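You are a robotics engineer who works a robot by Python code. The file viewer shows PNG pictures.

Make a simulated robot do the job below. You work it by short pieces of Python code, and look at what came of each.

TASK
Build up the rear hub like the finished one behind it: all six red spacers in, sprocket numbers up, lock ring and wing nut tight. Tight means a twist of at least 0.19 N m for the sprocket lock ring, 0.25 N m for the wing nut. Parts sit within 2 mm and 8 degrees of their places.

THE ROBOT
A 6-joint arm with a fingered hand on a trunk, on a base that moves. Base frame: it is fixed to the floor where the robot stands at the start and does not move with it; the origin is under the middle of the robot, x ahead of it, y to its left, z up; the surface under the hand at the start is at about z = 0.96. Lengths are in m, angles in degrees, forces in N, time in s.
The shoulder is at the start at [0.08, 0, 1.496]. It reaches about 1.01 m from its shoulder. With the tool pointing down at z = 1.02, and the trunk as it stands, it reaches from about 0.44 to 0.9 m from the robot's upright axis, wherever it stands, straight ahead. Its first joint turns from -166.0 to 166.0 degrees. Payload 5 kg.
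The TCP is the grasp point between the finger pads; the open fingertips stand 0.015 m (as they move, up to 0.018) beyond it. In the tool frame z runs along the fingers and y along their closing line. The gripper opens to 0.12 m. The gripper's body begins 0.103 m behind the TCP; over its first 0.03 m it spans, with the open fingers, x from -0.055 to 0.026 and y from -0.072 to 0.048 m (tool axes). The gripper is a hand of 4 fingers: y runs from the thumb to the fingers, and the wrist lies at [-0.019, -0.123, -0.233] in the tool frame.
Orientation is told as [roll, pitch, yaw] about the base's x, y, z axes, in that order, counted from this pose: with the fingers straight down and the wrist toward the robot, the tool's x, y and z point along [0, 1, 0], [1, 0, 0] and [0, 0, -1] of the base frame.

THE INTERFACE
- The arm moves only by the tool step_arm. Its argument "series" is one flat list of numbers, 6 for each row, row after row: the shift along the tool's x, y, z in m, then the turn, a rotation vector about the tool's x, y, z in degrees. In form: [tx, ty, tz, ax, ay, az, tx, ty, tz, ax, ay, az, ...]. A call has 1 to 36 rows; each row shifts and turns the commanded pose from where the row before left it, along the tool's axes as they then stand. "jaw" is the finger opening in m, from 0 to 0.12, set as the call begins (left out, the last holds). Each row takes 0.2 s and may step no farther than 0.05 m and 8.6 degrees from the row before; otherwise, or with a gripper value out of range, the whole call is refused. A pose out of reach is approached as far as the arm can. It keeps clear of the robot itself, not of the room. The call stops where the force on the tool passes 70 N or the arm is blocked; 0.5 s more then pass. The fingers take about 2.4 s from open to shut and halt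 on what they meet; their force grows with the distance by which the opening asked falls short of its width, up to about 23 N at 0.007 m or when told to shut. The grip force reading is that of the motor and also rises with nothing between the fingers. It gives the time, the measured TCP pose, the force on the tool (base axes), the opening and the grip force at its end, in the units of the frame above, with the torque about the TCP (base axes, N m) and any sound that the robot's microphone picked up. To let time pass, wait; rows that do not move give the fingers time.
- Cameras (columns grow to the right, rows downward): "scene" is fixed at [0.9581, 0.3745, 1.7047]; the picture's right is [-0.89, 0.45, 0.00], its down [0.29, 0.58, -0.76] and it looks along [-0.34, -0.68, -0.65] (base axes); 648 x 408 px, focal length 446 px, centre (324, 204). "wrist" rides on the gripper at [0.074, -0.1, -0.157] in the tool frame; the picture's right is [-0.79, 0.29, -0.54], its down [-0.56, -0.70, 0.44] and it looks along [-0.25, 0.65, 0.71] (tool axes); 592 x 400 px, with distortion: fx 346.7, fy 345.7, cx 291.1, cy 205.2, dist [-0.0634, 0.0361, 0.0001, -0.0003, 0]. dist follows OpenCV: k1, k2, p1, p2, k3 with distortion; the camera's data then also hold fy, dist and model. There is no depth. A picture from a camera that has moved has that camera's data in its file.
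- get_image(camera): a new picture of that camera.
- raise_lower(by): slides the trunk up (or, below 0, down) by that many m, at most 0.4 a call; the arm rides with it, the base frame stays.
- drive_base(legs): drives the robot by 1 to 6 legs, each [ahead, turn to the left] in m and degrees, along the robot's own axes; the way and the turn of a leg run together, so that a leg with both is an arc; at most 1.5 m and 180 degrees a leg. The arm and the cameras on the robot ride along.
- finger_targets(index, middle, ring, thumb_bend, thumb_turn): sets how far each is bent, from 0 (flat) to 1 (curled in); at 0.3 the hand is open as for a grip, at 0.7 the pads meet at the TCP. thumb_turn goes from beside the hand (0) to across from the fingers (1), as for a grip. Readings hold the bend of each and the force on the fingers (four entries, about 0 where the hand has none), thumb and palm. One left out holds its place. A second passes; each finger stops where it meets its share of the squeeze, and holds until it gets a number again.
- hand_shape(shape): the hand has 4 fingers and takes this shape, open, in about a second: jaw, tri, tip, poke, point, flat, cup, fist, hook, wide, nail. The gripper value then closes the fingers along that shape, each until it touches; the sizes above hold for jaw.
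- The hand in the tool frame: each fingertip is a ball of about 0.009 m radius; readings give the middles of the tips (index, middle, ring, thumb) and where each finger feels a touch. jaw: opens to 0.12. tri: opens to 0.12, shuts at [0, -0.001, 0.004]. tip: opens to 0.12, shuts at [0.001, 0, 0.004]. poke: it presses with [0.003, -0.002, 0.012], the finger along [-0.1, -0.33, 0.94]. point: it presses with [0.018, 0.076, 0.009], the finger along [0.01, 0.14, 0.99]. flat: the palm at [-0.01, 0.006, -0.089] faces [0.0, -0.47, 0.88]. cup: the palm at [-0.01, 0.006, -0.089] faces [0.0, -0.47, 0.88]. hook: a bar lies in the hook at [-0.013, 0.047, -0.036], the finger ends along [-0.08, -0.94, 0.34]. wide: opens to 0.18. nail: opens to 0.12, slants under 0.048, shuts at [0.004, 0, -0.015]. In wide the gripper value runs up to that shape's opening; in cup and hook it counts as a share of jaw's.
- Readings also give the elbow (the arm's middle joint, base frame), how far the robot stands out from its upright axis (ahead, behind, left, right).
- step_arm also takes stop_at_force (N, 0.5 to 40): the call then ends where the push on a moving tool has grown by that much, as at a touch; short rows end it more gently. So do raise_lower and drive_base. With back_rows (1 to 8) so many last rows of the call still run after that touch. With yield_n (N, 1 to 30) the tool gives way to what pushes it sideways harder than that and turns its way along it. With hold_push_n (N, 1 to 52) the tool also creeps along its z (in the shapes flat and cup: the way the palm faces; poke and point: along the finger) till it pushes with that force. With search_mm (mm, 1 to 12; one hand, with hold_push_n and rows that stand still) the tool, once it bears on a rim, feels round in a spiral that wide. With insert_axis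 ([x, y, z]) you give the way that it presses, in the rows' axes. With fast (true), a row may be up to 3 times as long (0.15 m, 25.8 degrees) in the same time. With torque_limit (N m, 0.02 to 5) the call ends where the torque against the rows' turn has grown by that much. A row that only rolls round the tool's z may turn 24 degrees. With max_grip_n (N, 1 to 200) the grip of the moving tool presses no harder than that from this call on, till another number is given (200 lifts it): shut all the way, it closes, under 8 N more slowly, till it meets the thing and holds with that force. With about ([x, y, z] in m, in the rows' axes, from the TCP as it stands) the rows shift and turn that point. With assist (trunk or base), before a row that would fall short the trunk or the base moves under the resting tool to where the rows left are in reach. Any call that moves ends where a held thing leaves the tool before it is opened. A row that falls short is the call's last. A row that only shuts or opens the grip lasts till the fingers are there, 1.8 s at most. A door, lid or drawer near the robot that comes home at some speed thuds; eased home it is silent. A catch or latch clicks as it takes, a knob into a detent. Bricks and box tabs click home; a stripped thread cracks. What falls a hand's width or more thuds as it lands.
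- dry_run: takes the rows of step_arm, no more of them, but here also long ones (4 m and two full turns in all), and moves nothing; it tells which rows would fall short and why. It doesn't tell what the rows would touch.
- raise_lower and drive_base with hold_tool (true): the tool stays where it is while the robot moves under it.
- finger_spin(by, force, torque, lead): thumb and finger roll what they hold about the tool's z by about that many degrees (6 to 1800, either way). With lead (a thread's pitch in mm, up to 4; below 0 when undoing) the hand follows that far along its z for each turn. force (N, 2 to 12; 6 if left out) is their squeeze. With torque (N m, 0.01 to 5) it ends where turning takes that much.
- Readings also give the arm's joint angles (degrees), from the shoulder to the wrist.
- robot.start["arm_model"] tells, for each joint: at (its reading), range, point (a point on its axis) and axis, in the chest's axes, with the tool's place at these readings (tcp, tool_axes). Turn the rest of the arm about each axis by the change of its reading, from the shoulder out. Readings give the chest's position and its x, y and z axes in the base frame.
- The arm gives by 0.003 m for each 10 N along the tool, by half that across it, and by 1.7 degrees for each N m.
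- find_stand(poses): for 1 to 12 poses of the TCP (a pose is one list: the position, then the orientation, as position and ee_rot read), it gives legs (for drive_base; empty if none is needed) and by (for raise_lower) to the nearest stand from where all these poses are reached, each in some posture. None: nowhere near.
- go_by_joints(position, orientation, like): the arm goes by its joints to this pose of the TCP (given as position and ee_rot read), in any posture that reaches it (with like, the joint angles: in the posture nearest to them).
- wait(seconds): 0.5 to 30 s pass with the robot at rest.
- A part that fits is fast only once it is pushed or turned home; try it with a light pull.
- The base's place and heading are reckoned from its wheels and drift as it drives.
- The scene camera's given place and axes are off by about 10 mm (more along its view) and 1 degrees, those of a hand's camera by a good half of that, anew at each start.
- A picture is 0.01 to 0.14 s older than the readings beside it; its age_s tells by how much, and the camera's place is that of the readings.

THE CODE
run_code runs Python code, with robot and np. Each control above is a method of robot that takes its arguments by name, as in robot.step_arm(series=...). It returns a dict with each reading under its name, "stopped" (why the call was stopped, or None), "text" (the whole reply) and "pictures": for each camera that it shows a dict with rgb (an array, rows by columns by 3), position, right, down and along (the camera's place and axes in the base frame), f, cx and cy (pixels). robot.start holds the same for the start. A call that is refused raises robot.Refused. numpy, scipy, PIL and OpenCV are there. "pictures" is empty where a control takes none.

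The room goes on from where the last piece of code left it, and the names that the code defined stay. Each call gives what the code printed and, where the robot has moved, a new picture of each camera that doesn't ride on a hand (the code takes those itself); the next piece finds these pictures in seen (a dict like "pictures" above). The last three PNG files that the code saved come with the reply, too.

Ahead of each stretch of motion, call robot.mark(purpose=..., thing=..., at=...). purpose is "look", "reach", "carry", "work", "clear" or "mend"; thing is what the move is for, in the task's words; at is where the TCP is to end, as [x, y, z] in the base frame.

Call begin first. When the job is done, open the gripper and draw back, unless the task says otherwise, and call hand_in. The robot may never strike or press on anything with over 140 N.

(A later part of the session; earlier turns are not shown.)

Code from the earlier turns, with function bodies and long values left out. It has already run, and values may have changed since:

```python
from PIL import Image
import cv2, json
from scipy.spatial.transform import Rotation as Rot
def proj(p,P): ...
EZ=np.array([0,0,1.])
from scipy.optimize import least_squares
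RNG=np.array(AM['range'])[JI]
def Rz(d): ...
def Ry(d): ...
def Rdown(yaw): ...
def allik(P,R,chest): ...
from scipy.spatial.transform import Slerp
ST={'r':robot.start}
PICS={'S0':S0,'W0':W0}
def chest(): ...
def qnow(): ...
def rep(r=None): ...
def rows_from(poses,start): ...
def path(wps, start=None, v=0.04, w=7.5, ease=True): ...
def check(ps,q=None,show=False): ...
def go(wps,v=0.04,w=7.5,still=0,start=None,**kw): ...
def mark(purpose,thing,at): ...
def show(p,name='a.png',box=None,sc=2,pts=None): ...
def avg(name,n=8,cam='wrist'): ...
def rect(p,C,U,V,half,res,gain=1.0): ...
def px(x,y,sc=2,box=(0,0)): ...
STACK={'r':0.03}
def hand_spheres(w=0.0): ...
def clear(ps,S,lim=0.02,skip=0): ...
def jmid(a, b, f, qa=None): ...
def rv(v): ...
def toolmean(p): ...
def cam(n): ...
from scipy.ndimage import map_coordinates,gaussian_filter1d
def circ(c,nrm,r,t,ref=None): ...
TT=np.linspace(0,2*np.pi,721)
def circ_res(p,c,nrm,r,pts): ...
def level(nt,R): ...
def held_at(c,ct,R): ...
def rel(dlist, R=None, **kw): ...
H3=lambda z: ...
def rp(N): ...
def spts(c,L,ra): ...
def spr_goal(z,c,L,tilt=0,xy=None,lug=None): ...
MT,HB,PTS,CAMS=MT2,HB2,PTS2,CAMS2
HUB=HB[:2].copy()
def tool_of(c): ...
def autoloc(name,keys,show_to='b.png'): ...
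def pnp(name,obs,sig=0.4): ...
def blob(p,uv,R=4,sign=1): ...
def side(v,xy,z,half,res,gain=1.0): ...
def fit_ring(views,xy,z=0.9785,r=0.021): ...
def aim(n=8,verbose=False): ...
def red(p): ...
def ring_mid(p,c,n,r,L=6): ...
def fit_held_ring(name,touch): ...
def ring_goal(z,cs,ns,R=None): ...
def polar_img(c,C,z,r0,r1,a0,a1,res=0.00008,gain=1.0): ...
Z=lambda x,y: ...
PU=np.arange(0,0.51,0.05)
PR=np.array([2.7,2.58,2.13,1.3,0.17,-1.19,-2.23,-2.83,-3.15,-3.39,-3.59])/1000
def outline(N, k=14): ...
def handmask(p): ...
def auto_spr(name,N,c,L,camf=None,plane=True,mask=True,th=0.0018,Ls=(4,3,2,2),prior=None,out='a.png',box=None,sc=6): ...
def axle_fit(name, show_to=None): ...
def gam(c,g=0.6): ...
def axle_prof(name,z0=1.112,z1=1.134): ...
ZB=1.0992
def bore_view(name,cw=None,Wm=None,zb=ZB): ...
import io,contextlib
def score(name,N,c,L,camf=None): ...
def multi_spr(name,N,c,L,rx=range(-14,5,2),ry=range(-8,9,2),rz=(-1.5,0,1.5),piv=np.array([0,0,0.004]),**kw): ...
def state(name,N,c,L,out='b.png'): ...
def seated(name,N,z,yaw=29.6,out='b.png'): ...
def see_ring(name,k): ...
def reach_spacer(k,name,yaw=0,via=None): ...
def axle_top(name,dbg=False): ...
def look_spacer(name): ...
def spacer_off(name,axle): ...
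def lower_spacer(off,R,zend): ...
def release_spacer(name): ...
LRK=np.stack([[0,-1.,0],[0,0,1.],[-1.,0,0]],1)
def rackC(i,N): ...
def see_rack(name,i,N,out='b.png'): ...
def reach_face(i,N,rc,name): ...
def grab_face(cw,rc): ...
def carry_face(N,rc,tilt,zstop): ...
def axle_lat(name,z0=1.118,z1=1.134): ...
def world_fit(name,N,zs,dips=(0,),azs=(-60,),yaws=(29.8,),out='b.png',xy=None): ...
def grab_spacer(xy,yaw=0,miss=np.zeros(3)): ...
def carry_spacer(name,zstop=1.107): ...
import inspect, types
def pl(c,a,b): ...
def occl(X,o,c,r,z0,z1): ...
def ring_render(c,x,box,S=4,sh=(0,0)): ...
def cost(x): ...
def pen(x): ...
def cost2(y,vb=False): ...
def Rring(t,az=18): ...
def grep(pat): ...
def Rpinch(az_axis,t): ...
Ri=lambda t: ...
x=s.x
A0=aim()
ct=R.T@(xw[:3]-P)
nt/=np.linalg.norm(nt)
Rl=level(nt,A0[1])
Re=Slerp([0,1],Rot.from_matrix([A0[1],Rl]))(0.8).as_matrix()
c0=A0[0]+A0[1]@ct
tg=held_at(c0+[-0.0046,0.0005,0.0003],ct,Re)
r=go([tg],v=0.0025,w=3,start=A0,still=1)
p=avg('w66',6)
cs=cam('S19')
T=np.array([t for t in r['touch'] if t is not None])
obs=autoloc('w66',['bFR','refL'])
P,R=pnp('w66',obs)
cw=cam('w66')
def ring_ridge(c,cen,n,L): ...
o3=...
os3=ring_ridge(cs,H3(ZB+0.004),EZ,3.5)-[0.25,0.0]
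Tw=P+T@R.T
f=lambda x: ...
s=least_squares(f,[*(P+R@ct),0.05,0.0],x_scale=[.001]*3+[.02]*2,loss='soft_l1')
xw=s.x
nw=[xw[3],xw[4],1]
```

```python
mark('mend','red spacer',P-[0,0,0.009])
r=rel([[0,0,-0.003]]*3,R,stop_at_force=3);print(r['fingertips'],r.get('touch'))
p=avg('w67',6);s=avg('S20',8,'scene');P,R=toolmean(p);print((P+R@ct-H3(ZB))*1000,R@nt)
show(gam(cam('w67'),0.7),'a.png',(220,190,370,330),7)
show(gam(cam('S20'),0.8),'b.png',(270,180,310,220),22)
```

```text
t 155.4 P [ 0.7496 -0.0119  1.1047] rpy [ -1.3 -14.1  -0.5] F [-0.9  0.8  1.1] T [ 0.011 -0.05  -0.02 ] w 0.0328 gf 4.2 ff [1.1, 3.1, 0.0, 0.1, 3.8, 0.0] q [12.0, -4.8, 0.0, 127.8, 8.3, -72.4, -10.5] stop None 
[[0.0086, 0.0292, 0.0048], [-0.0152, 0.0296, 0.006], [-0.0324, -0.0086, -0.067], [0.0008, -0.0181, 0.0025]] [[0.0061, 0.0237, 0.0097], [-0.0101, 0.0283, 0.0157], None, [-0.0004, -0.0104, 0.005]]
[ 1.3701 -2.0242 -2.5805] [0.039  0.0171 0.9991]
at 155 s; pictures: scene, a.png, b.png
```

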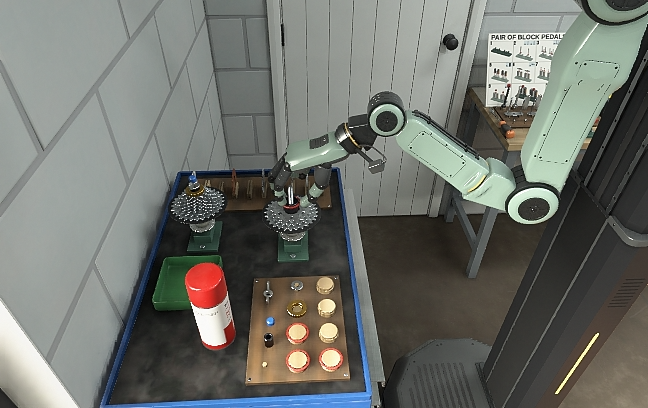

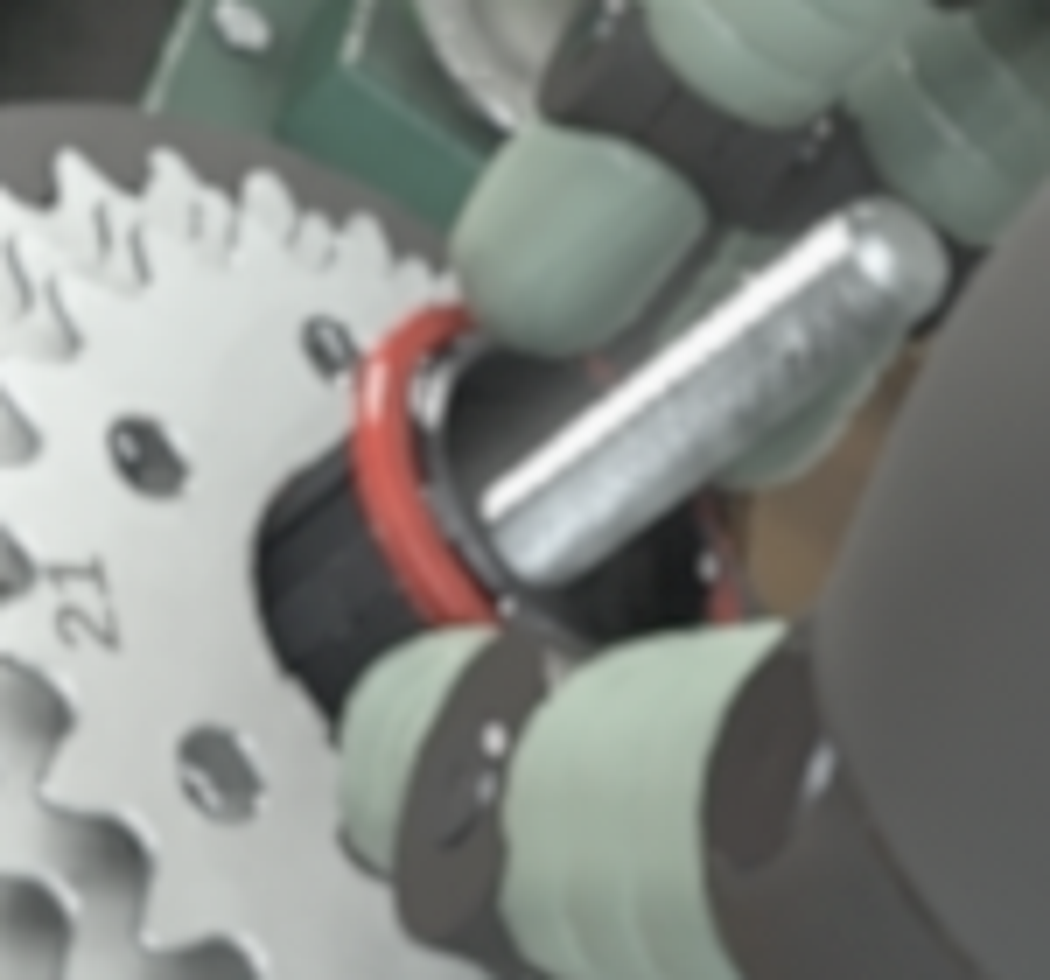

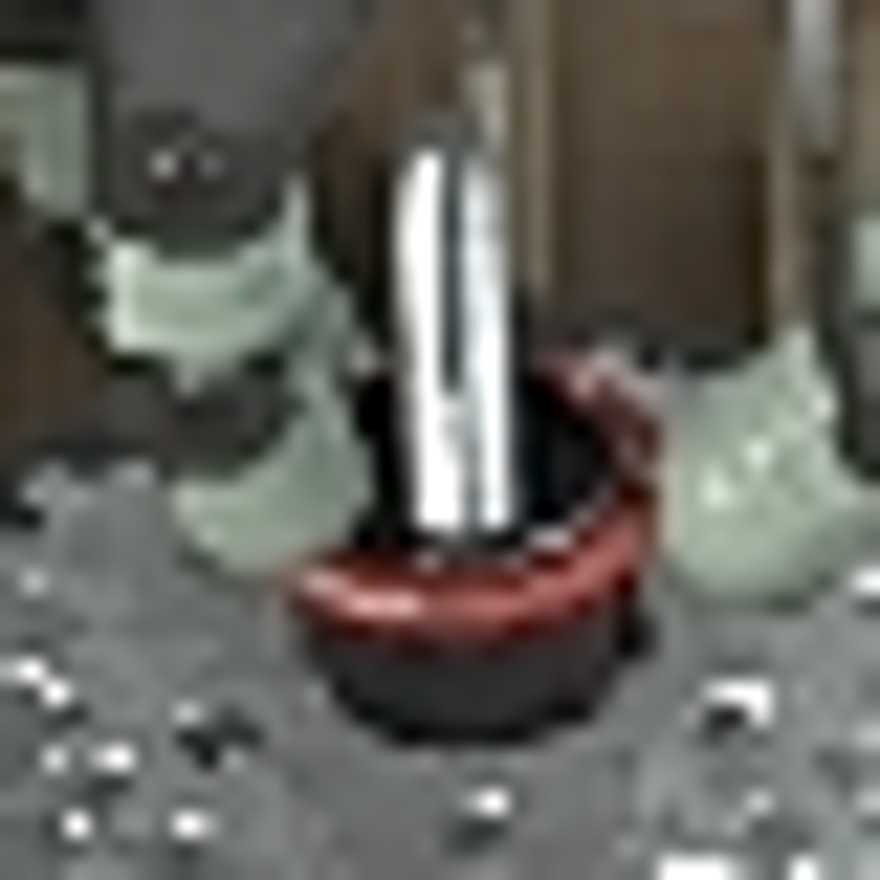

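```python
A0=aim();mark('clear','red spacer',H3(1.16))
ps=[A0,(A0[0]+[0.001,0,0.002],A0[1])];ps+=path([(np.r_[HUB-[0.004,0],1.135],Ry(-5)@Rdown(0)),(np.r_[HUB-[0.002,0.002],1.162],Rdown(0))],ps[-1],v=0.02,w=6)
check(ps);clear(ps[2:],hand_spheres(0.05),0.02)
r=rep(robot.step_arm(series=rows_from(ps,A0)+[0.]*6,jaw=0.05,max_grip_n=200))
p=avg('w68',6);s=avg('S21',8,'scene')
show(gam(cam('w68'),0.9),'a.png',(100,190,330,400),4)
show(gam(cam('S21'),0.8),'b.png',(255,170,325,240),13)
```

```text
rows 6 margin [152.  61.  19. 155.  13. 161.] err 0.0 maxstep [ 0.  6.  1.  1. 11.  1.] end [  12.   12.  127.    7. -102.   -8.]
clear {'hub': (0.0129, 0)}
t 158.1 P [ 0.758  -0.0151  1.1605] rpy [ 0.3 -0.1 -0.2] F [-0.6 -0.1 -0.5] T [ 0.009  0.004 -0.02 ] w 0.051 gf 0.1 ff [0.0, 0.0, 0.1, 0.0, 0.0, 0.0] q [11.7, 11.3, 0.0, 127.2, 7.2, -101.8, -7.6] stop None
at 158 s; pictures: scene, a.png, b.png
```

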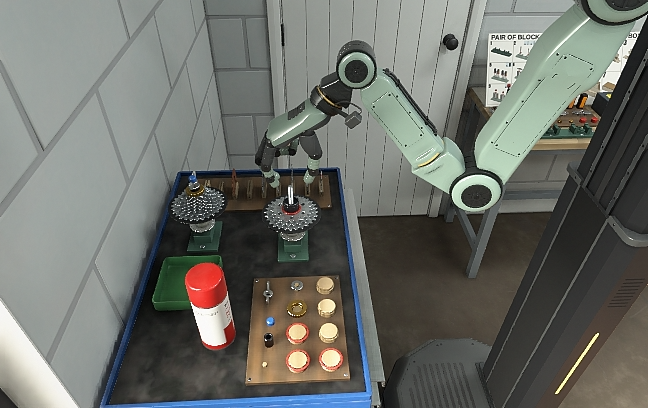

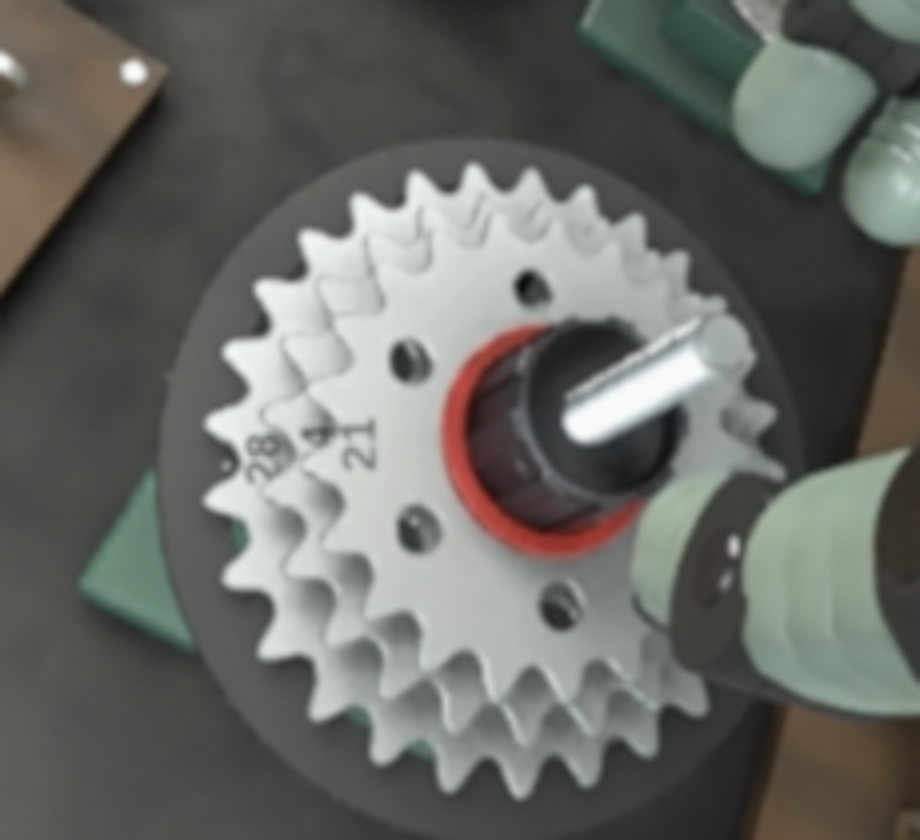

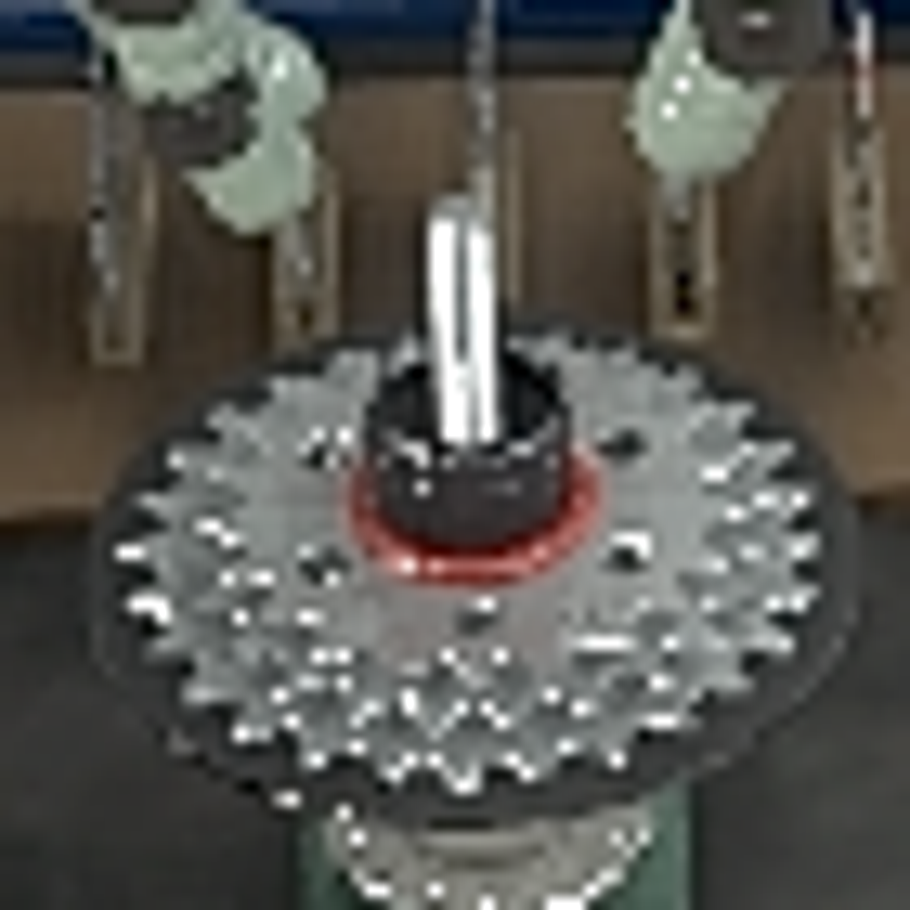

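```python
obs=autoloc('w68',['bFR','refL']);obs['axle']=px(720,345,4,(100,190));P,R=pnp('w68',obs)
world_fit('w68',21,np.arange(1.072,1.0801,0.001),out='a.png');world_fit('w68',28,np.arange(1.062,1.0701,0.001),out='b.png')
print([ (N,round(rp(N)*1000,1)) for N in (28,24,21,19,17,15,13,11)],PU,PR)
c=cam('w68');pts=ring_ridge(c,H3(1.0769),EZ,6)
s=least_squares(lambda x:np.r_[circ_res(c,x[:3],[x[3],x[4],1],0.0194,pts)/0.6,(x[:2]-HUB)/0.0004,x[3:]/0.02],[*H3(1.077),0,0],x_scale=[.001]*3+[.02]*2,loss='soft_l1');print(s.x)
```

```text
pnp ['bFR', 'refL', 'axle'] [ 0.5  0.4  0.2 -0.4  2.2 -0.1] [-1.2  0.6  0.5  1.4  0.3 -1.7]
fit c [ 0.7629 -0.0155  1.0732] rot [ 0.1  0.1 -0. ] n 369 med 0.35
off [ 0.0017 -0.0015] z 1.0732 yaw 30.1 dip 0.6 toward -18
fit c [ 0.7624 -0.015   1.0662] rot [-0.  0. -0.] n 423 med 0.26
off [ 0.0011 -0.001 ] z 1.0662 yaw 30.7 dip 0.2 toward -64
[(28, np.float64(56.7)), (24, np.float64(48.6)), (21, np.float64(42.6)), (19, np.float64(38.6)), (17, np.float64(34.6)), (15, np.float64(30.5)), (13, np.float64(26.5)), (11, np.float64(22.5))] [0.   0.05 0.1  0.15 0.2  0.25 0.3  0.35 0.4  0.45 0.5 ] [ 0.0027  0.0026  0.0021  0.0013  0.0002 -0.0012 -0.0022 -0.0028 -0.0032 -0.0034 -0.0036]
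[ 0.7614 -0.0142  1.0803 -0.0067  0.0037]
at 158 s; pictures: a.png, b.png
```

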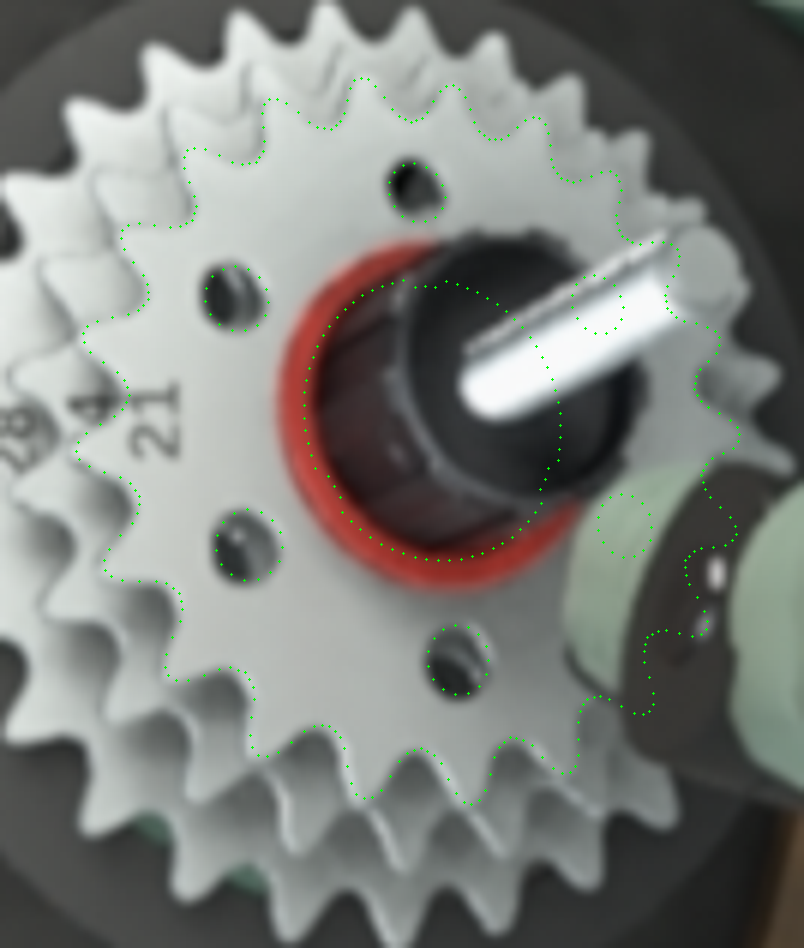

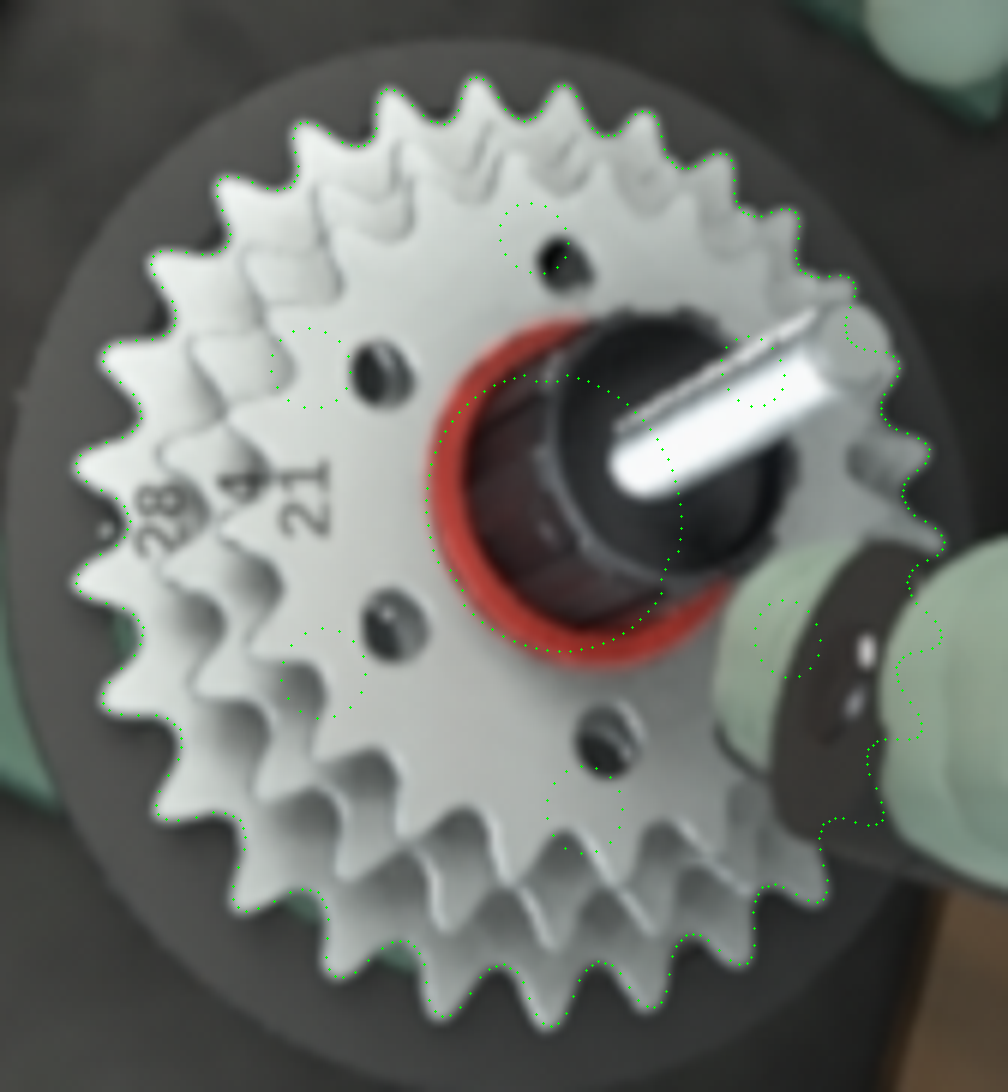

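```python
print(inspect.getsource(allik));print(RNG, qnow())
def Rrim(beta,sgn=1,g_=0):
    b=np.radians(beta);z=np.array([np.sin(b),0,-np.cos(b)]);y=np.array([0,sgn,0.]);return rv(np.array([np.radians(g_),0,0]))@np.stack([np.cross(y,z),y,z],1)
def sols(P,R):
    with contextlib.redirect_stdout(io.StringIO()): S=allik(P,R,chest())
    return S
for sgn in (1,-1):
  for beta in (45,):
    R=Rrim(beta,sgn)
    for i,N in ((2,19),(4,17),(0,15)):
        print('rack',sgn,beta,N,[np.round(s).tolist() for s in sols(rackC(i,N),R)])
    print('rack up',[np.round(s).tolist() for s in sols(rackC(2,19)+[0,0,0.08],R)])
    for lug in (30,150,270):
        Rh=Rz(lug)@LRK.T@R
        for z in (1.095,1.16): print('hub',lug,z,[np.round(s).tolist() for s in sols(H3(z),Rh)])
```

```text
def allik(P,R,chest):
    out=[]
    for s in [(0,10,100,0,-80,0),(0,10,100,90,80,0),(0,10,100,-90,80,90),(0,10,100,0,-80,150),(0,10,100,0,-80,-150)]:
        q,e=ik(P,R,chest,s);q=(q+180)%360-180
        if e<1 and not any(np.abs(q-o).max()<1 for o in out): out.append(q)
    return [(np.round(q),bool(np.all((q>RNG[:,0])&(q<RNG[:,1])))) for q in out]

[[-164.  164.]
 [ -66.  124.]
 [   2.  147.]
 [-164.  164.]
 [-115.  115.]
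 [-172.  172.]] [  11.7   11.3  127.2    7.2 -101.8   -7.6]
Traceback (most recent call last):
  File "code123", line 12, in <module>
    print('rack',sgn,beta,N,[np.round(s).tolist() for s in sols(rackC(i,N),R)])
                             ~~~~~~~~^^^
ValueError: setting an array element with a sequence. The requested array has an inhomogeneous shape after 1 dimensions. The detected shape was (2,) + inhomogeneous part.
at 158 s; pictures: none, as the robot has not moved
```

```python
def sols(P,R): return [(q.astype(int).tolist(),ok) for q,ok in allik(P,R,chest())]
for sgn in (1,-1):
  for beta in (45,):
    R=Rrim(beta,sgn)
    for i,N in ((2,19),(4,17),(0,15)):
        print('rack',sgn,beta,N,sols(rackC(i,N),R))
    print('rack up',sols(rackC(2,19)+[0,0,0.08],R))
    for lug in (30,150,270):
        Rh=Rz(lug)@LRK.T@R
        for z in (1.095,1.16): print('hub',lug,z,sols(H3(z),Rh))
```

```text
rack 1 45 19 [([48, 19, 78, 56, -98, -146], True), ([48, 19, 78, -124, 98, 34], True)]
rack 1 45 17 [([42, 28, 64, 56, -90, -147], True), ([42, 28, 64, -124, 90, 33], True)]
rack 1 45 15 [([55, 12, 87, 57, -104, -148], True), ([55, 12, 87, -123, 104, 32], True)]
rack up [([48, 20, 90, 58, -105, -135], True), ([48, 20, 90, -122, 105, 45], True)]
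hub 30 1.095 [([-18, 23, 82, -58, -127, 156], False), ([-18, 23, 82, 122, 127, -24], False)]
hub 30 1.16 [([-18, 25, 89, -65, -131, 145], False), ([-18, 25, 89, 115, 131, -35], False)]
hub 150 1.095 [([27, -5, 118, 34, -69, 20], True), ([27, -5, 118, -146, 69, -160], True)]
hub 150 1.16 [([27, -1, 126, 32, -79, 27], True), ([27, -1, 126, -148, 79, -153], True)]
hub 270 1.095 []
hub 270 1.16 [([15, 54, 36, 38, -134, -73], False), ([15, 54, 36, -142, 134, 107], False)]
rack -1 45 19 [([23, -5, 104, -27, -49, 92], True), ([23, -5, 104, 153, 49, -88], True)]
rack -1 45 17 [([19, 4, 92, -31, -49, 98], True), ([19, 4, 92, 149, 49, -82], True)]
rack -1 45 15 [([29, -15, 111, -22, -44, 86], True), ([29, -15, 111, 158, 44, -94], True)]
rack up [([23, -4, 116, -23, -61, 85], True), ([23, -4, 116, 157, 61, -95], True)]
hub 30 1.095 [([-3, -6, 125, -15, -64, -43], True), ([-3, -6, 125, 165, 64, 137], False)]
hub 30 1.16 [([-3, -2, 132, -14, -76, -47], True), ([-3, -2, 132, 166, 76, 134], False)]
hub 150 1.095 [([25, 30, 74, 57, -133, -161], False), ([25, 30, 74, -123, 133, 19], False)]
hub 150 1.16 [([25, 33, 82, 65, -137, -149], False), ([25, 33, 82, -115, 137, 31], False)]
hub 270 1.095 [([-6, 43, 52, -47, -132, 60], False), ([-6, 43, 52, 133, 132, -120], False), ([-6, 79, -28, 147, 97, -90], False)]
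hub 270 1.16 [([-6, 43, 62, -55, -139, 48], False), ([-6, 43, 62, 125, 139, -132], False), ([-6, 89, -38, 147, 97, -90], False)]
at 158 s; pictures: none, as the robot has not moved
```

```python
def tip_spheres(w):
    h=w/2;S=[]
    def seg(a,b,r,n=4):
        for t in np.linspace(0,1,n): S.append(np.r_[np.array(a)*(1-t)+np.array(b)*t,r])
    seg((0.003,0.009+h,0.004),(0.008,0.04+h*0.55,-0.04),0.0095);seg((0.008,0.04+h*0.55,-0.04),(0.012,0.036,-0.09),0.012)
    for x in (-0.011,-0.034): seg((x,0.03,-0.05),(x,-0.008,-0.048),0.012);seg((x,0.03,-0.05),(x,0.03,-0.09),0.012)
    seg((0,-0.009-h,0.003),(0,-0.03-h*0.5,-0.045),0.0105);seg((0,-0.03-h*0.5,-0.05),(0,-0.04,-0.105),0.018)
    for x in (0.005,-0.035): seg((x,0.022,-0.1),(x,-0.06,-0.15),0.024)
    seg((-0.019,-0.07,-0.165),(-0.019,-0.123,-0.233),0.048);seg((0.074,-0.1,-0.157),(0.08,-0.115,-0.175),0.022,2)
    return np.array(S)
def unit(v): v=np.array(v,float);return v/np.linalg.norm(v)
def pinch_pose(cw,Lw,N,beta,th,ix,dz=0.0):
    rb=rp(N)+0.0074;a_=np.pi-np.pi/N
    a=cw+Lw@[rb,0,-0.0009+dz];b=cw+Lw@[rb*np.cos(a_),rb*np.sin(a_),-0.0009+dz];ey=unit(b-a);n=Lw[:,2];u=unit(Lw[:,1]-ey*(Lw[:,1]@ey));bb=np.radians(beta)
    zd=-(np.sin(bb)*n+np.cos(bb)*u);th=np.array(th);ix=np.array(ix);ty=unit(ix-th);tz=unit(EZ-ty*ty[2])
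    R=np.stack([np.cross(ey,zd),ey,zd],1)@np.stack([np.cross(ty,tz),ty,tz],1).T
    return (a+b)/2-R@(th+ix)/2,R
def rim_reach_plan(i,N,A0,beta=45):
    h=rp(N)+0.0074;G=pinch_pose(rackC(i,N),LRK,N,beta,[0,-h,0.0035],[0.002,h,0.0047])
    end=(G[0]+[-0.008,0,0.022],G[1]);up=(G[0]+[-0.025,0.005,0.075],G[1]);Rm=jmid(A0,up,[0.3,0.68])
    d=up[0]-A0[0]
    wps=[(A0[0]+d*[0.3,0.3,0]+[0,0,0.004],Rm[0]),(A0[0]+d*[0.7,0.72,0.3],Rm[1]),up,end]
    return path(wps,A0,v=0.04,w=8),G
A0=aim();ps,G=rim_reach_plan(2,19,A0);check(ps,show=True);clear(ps+[G],tip_spheres(0.092),0.03)
```

```text
[[  14.   13.  126.   10. -103.  -13.    0.]
 [  17.   14.  125.   15. -105.  -21.    0.]
 [  19.   16.  123.   19. -107.  -29.    0.]
 [  22.   18.  121.   23. -110.  -37.    0.]
 [  25.   19.  119.   27. -111.  -45.    0.]
 [  28.   19.  117.   33. -110.  -54.    0.]
 [  32.   19.  115.   38. -110.  -63.    0.]
 [  35.   19.  112.   42. -111.  -72.    0.]
 [  38.   20.  108.   46. -111.  -81.    0.]
 [  40.   20.  105.   50. -111.  -91.    0.]
 [  44.   19.  103.   54. -110. -100.    0.]
 [  47.   19.   99.   57. -109. -111.    0.]
 [  49.   19.   95.   61. -108. -122.    0.]
 [  51.   19.   90.   64. -107. -133.    0.]
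 [  50.   19.   83.   62. -104. -138.    0.]
 [  50.   20.   79.   61. -102. -141.    0.]]
rows 16 margin [113.  79.  21. 100.   4.  31.] err 0.0 maxstep [ 4.  2.  7.  5.  3. 11.] end [  50.   20.   79.   61. -102. -141.]
clear {'table': (0.0278, 16), 's0': (0.0278, 16), 's1': (0.0282, 16), 's2': (0.0034, 16)}
at 158 s; pictures: scene
```

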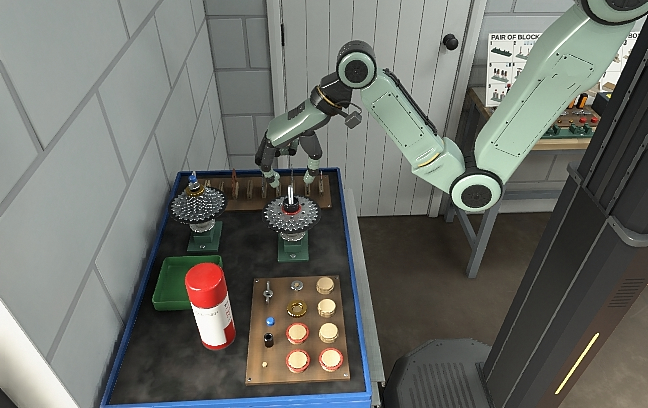

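```python
mark('reach','19-tooth sprocket',G[0])
r=robot.hand_shape(shape='tip');ST['r']=r;print(r['fingertips'],r['width'])
r=rep(robot.step_arm(series=rows_from(ps,A0)+[0.]*6,jaw=0.092));print(r['fingertips'])
p=avg('w69',6);print('miss',toolmean(p)[0]-ps[-1][0])
show(cam('w69'),'c.png',None,2,pts=[PTS[k] for k in PTS])
cw,Lw=see_rack('w69',2,19)
```

```text
[[0.0009, 0.0687, 0.0031], [-0.0119, -0.0046, -0.0503], [-0.0324, -0.0086, -0.067], [0.0001, -0.0684, 0.0018]] 0.1088
t 162.9 P [ 0.7525 -0.2153  1.0349] rpy [-45.2  -6.2  89.6] F [0.5 0.6 0. ] T [-0.034 -0.048 -0.01 ] w 0.0947 gf 0.2 ff [0.1, 0.1, 0.0, 0.0, 0.0, 0.0] q [50.2, 19.9, 0.0, 78.7, 61.3, -102.2, -141.0] stop None 
[[-0.0001, 0.0557, 0.0052], [-0.0123, -0.0045, -0.0559], [-0.0333, -0.0088, -0.0652], [-0.0006, -0.0552, 0.0041]]
miss [-0.0022 -0.0007 -0.0011]
fit c [ 0.764  -0.2124  1.0074] rot [ 0.5  0.5 -0.3] n 331 med 0.34
rack 2 19 [ 0.764  -0.2124  1.0074] [0.0004 0.0013 0.0005] axes [ 0.5  0.5 -0.3]
at 163 s; pictures: scene, c.png, b.png
```

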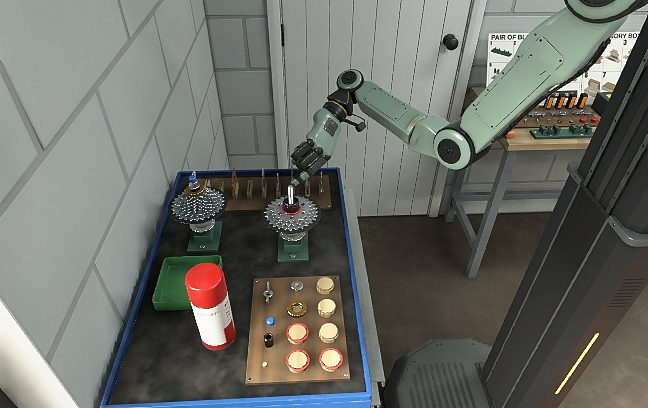

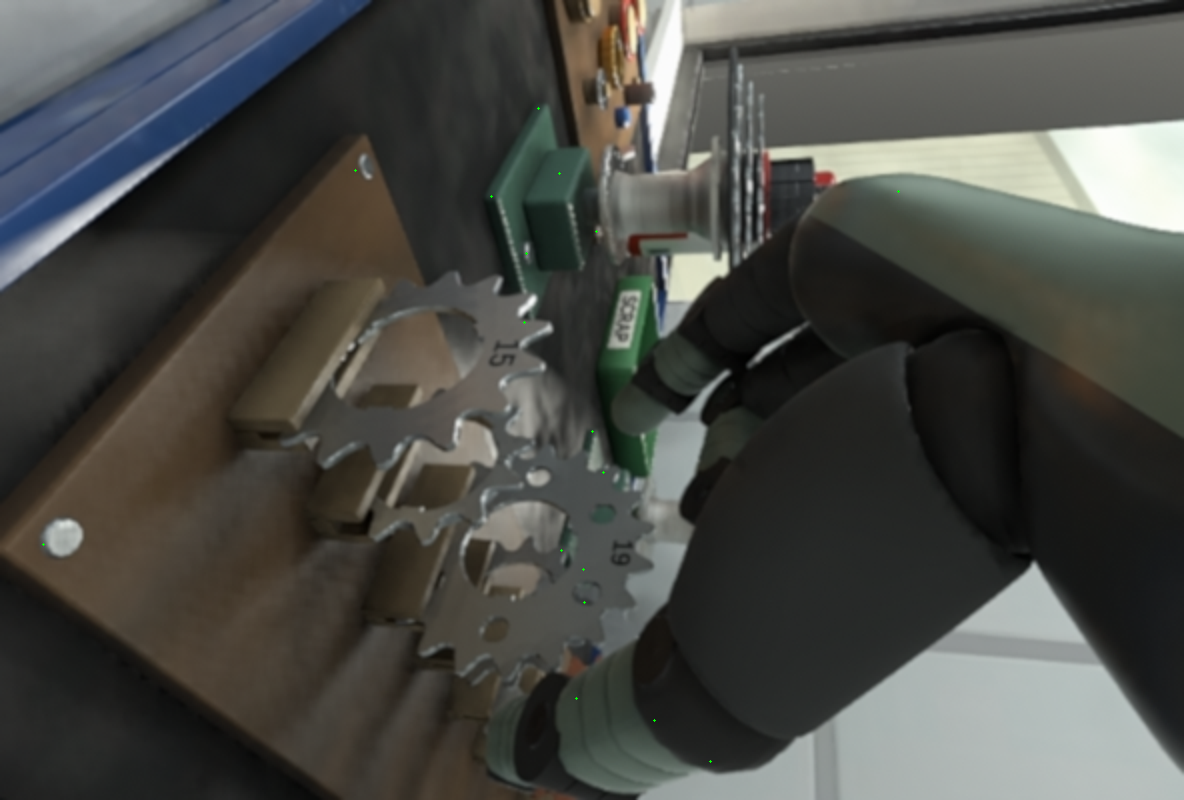

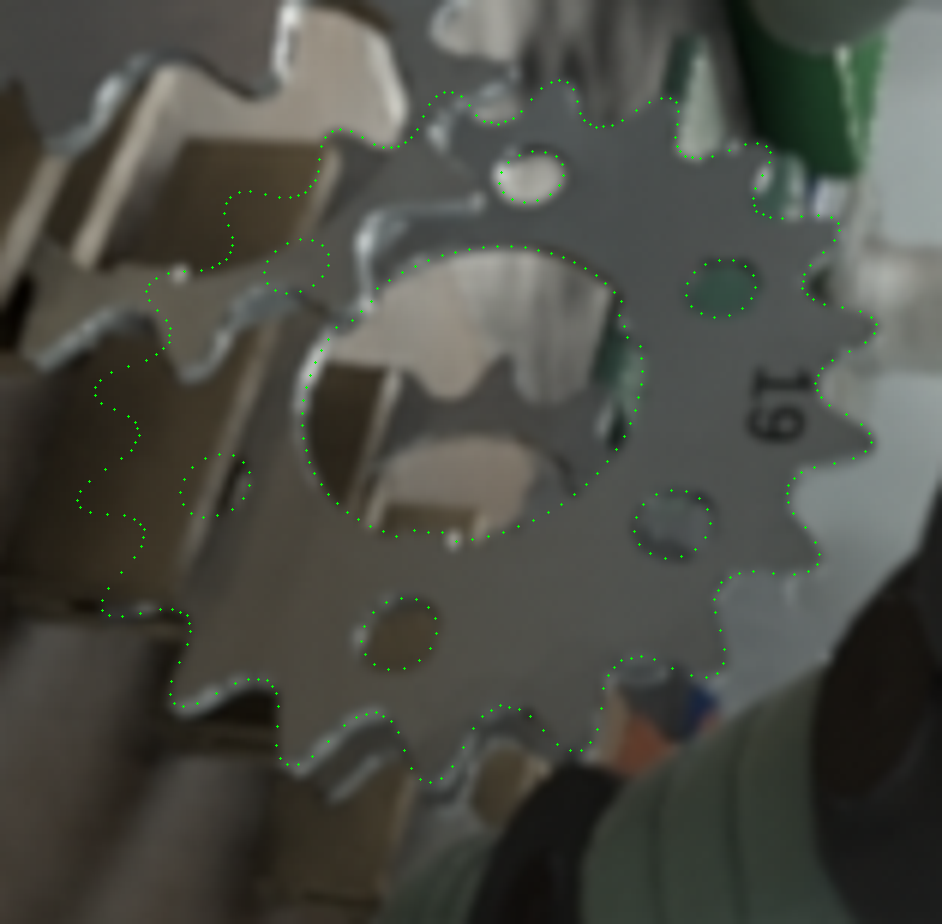

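```python
c=cam('w69');P,R=toolmean(PICS['w69'])
c1,L1=auto_spr('w69',19,cw,Lw,camf=c,plane=False,Ls=(2,2),out=None)
c15,L15=auto_spr('w69',15,rackC(0,15)+[0,0.001,0.0005],LRK,camf=c,plane=False,Ls=(4,3,2,2),out='b.png');print(c15-rackC(0,15),np.degrees(Rot.from_matrix(LRK.T@L15).as_rotvec()))
U=unit(np.cross(EZ,np.r_[HUB-c['position'][:2],0]))*-1
I=rect(c,H3(1.08),U,EZ,0.065,0.00013,1.2)
for z in (1.0655,1.0705,1.0753,1.0784,ZB):
    y=int(500-(z-1.08)/0.00013);cv2.line(I,(0,y),(60,y),(0,255,0),1);cv2.line(I,(480,y),(520,y),(0,255,0),1)
Image.fromarray(I).save('a.png');print(c['position'])
show(c,'c.png',(140,120,300,250),6)
```

```text
fit c [ 0.7638 -0.2125  1.0075] rot [-0.3 -0.1  0.1] n 331 med 0.36
fit c [ 0.6866 -0.2129  0.9995] rot [-0.   0.4 -0.3] n 206 med 0.38
[-0.0014  0.0008  0.0006] [-0.0451  0.3972 -0.3327]
[ 0.5931 -0.3217  1.077 ]
at 163 s; pictures: b.png, a.png, c.png
```

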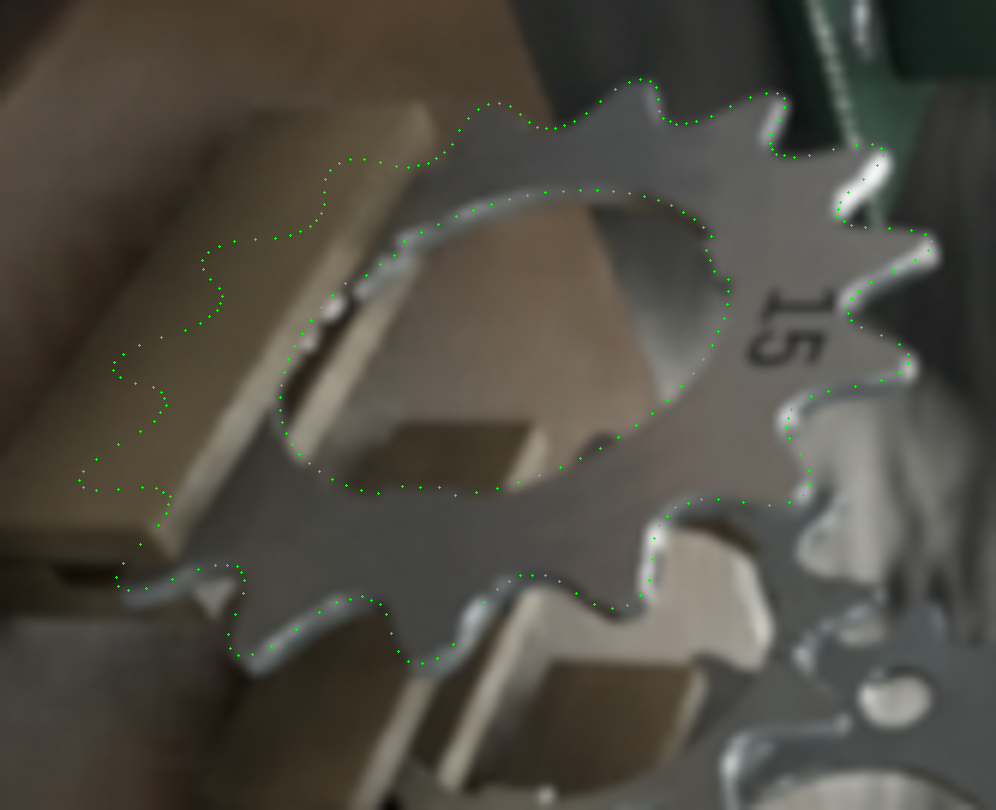

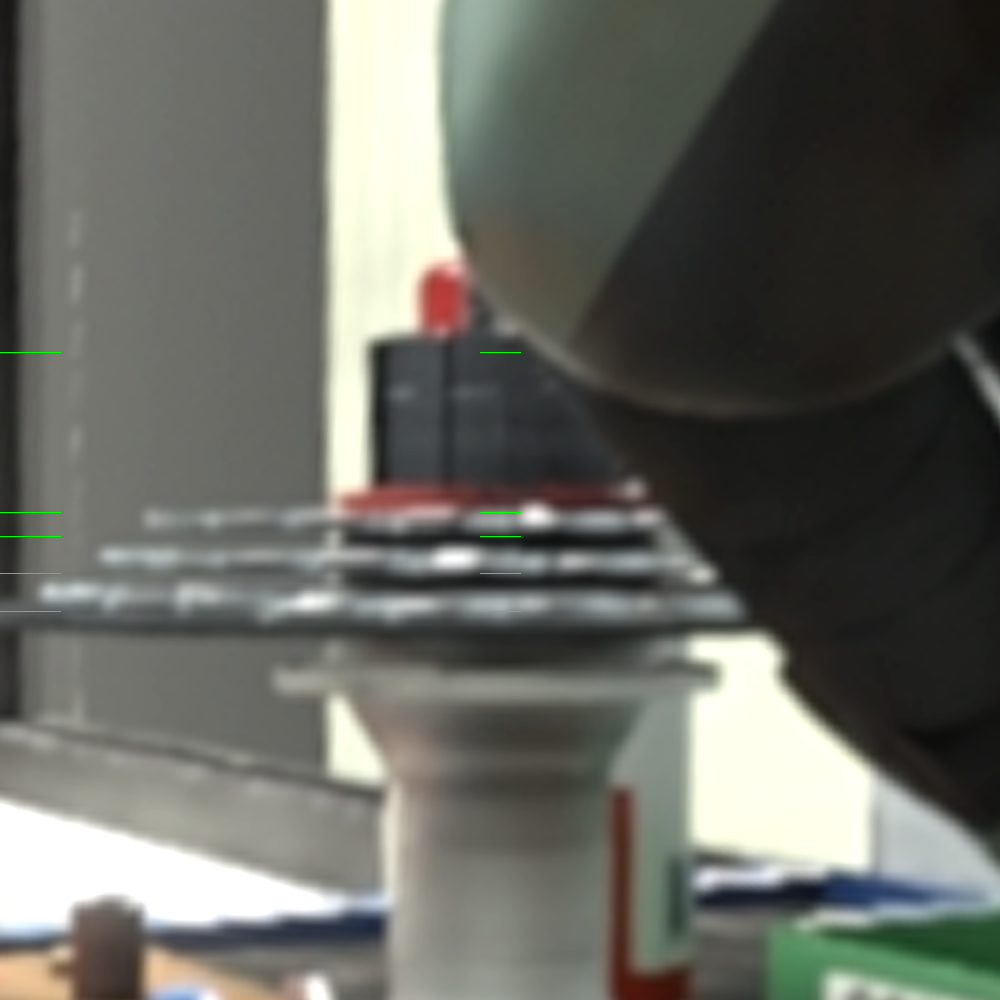

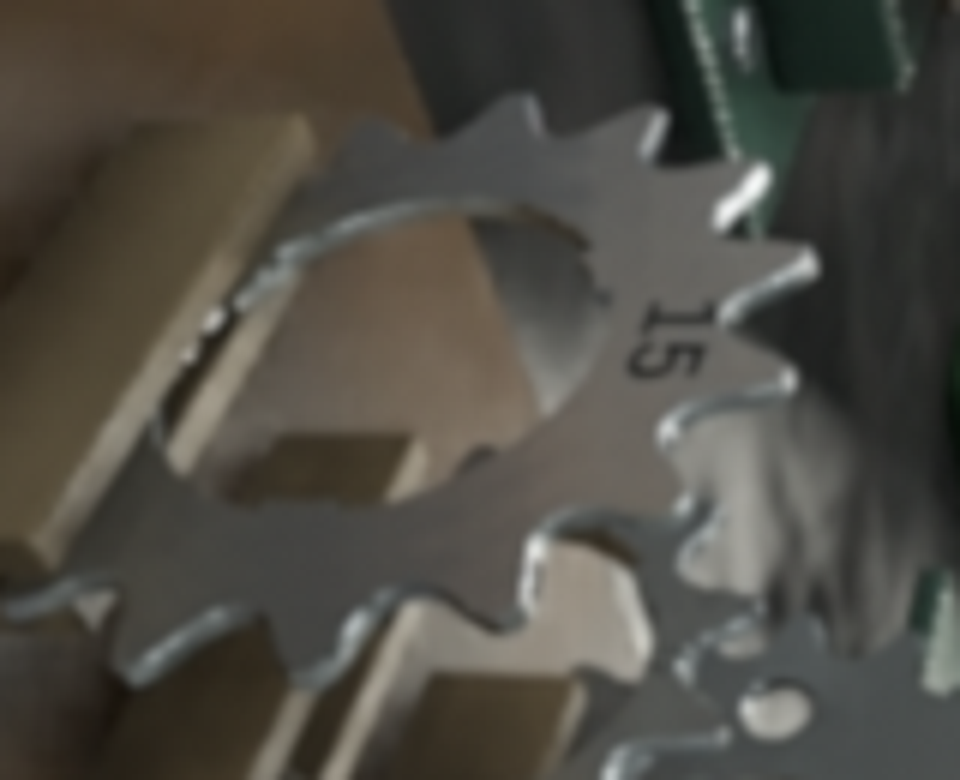

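```python
STACK['discs']=[(0.0594,1.0676),(0.0513,1.0725),(0.0453,1.0774),(0.021,1.0805)]
TH=np.array([-0.0005,-0.046,0.0046]);IX=np.array([-0.0002,0.046,0.0056])
A0=aim(verbose=True);miss=P-A0[0];print('miss',miss)
G=pinch_pose(c1,L1,19,45,TH,IX)
r=go([(G[0]-0.85*miss,G[1])],v=0.012,start=A0,still=1)
def rim_check(name,N,c,L,th,ix):
    p=avg(name,6);P,R=toolmean(p)
    ct_,Lt=auto_spr(name,N,R.T@(c-P),R.T@L,plane=False,Ls=(4,3,2,2),out='b.png')
    for nm,t in(('thumb',th),('index',ix)):
        l=Lt.T@(t-ct_);print(nm,'r %.1f ang %.1f  off-plane %.1f'%(np.hypot(*l[:2])*1000,np.degrees(np.arctan2(l[1],l[0])),(l[2]+0.0009)*1000))
    print('want r %.1f, ang 0 / %.1f'%((rp(N)+0.0074)*1000,180-180/N));return ct_,Lt,P,R
ct_,Lt,P,R=rim_check('w70',19,c1,L1,TH,IX)
```

```text
aim-reading [ 1.55  0.86  1.32 -1.55  3.86  1.4 ] rms 0.40843801255302564
miss [-0.0019 -0.0006 -0.001 ]
rows 2 margin [115.  86.  70. 103.  14.  27.] err 0.0 maxstep [0. 1. 2. 0. 1. 2.] end [  49.   21.   74.   60. -100. -145.]
t 163.7 P [ 0.7632 -0.2127  1.0143] rpy [-45.   -5.9  90.6] F [ 0.  -0.1 -0.7] T [-0.029 -0.034  0.02 ] w 0.0947 gf 0.1 ff [0.1, 0.0, 0.1, 0.1, 0.0, 0.0] q [49.0, 20.9, 0.0, 73.9, 60.2, -100.0, -144.6] stop None 
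fit c [ 0.0037 -0.0021  0.0052] rot [-0.2  0.1 -0. ] n 254 med 0.35
thumb r 44.1 ang -1.2  off-plane -1.7
index r 48.1 ang 171.5  off-plane -2.1
want r 46.0, ang 0 / 170.5
at 164 s; pictures: scene, b.png
```

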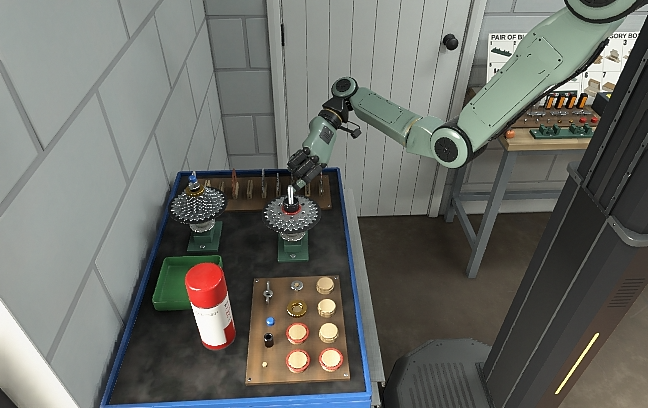

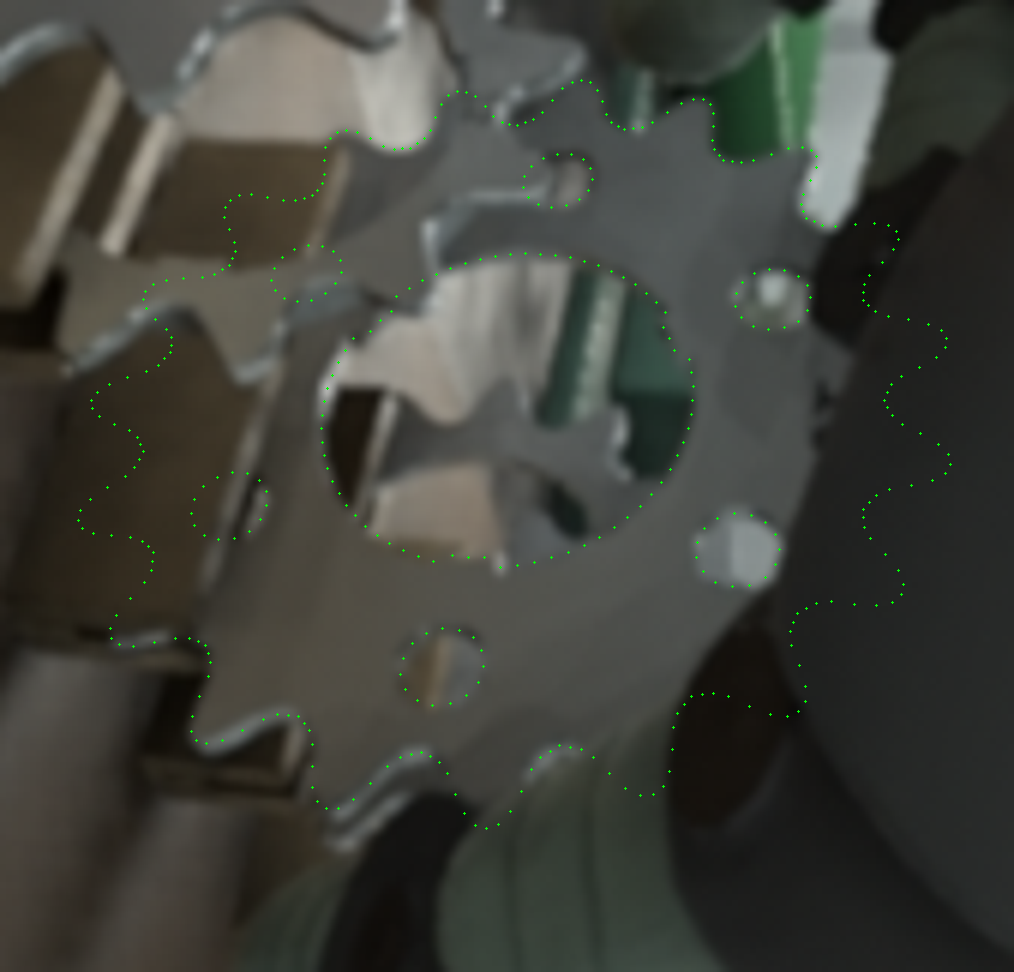

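```python
r=rel([[-0.0015,-0.0013,0.0006],[0,0,0]],R)
ct_,Lt,P,R=rim_check('w71',19,P+R@ct_,R@Lt,TH,IX)
```

```text
t 164.2 P [ 0.7613 -0.2137  1.0159] rpy [-44.9  -5.8  90.4] F [0.8 0.5 0.2] T [ 0.013 -0.005  0.   ] w 0.0947 gf 0.1 ff [0.0, 0.0, 0.1, 0.0, 0.0, 0.0] q [49.2, 20.8, 0.0, 74.5, 60.2, -100.3, -144.3] stop None 
fit c [ 0.0038 -0.0019  0.0072] rot [-0.5 -0.3  0. ] n 248 med 0.45
thumb r 44.3 ang 0.8  off-plane -0.5
index r 48.1 ang 169.7  off-plane -0.5
want r 46.0, ang 0 / 170.5
at 164 s; pictures: scene, b.png
```

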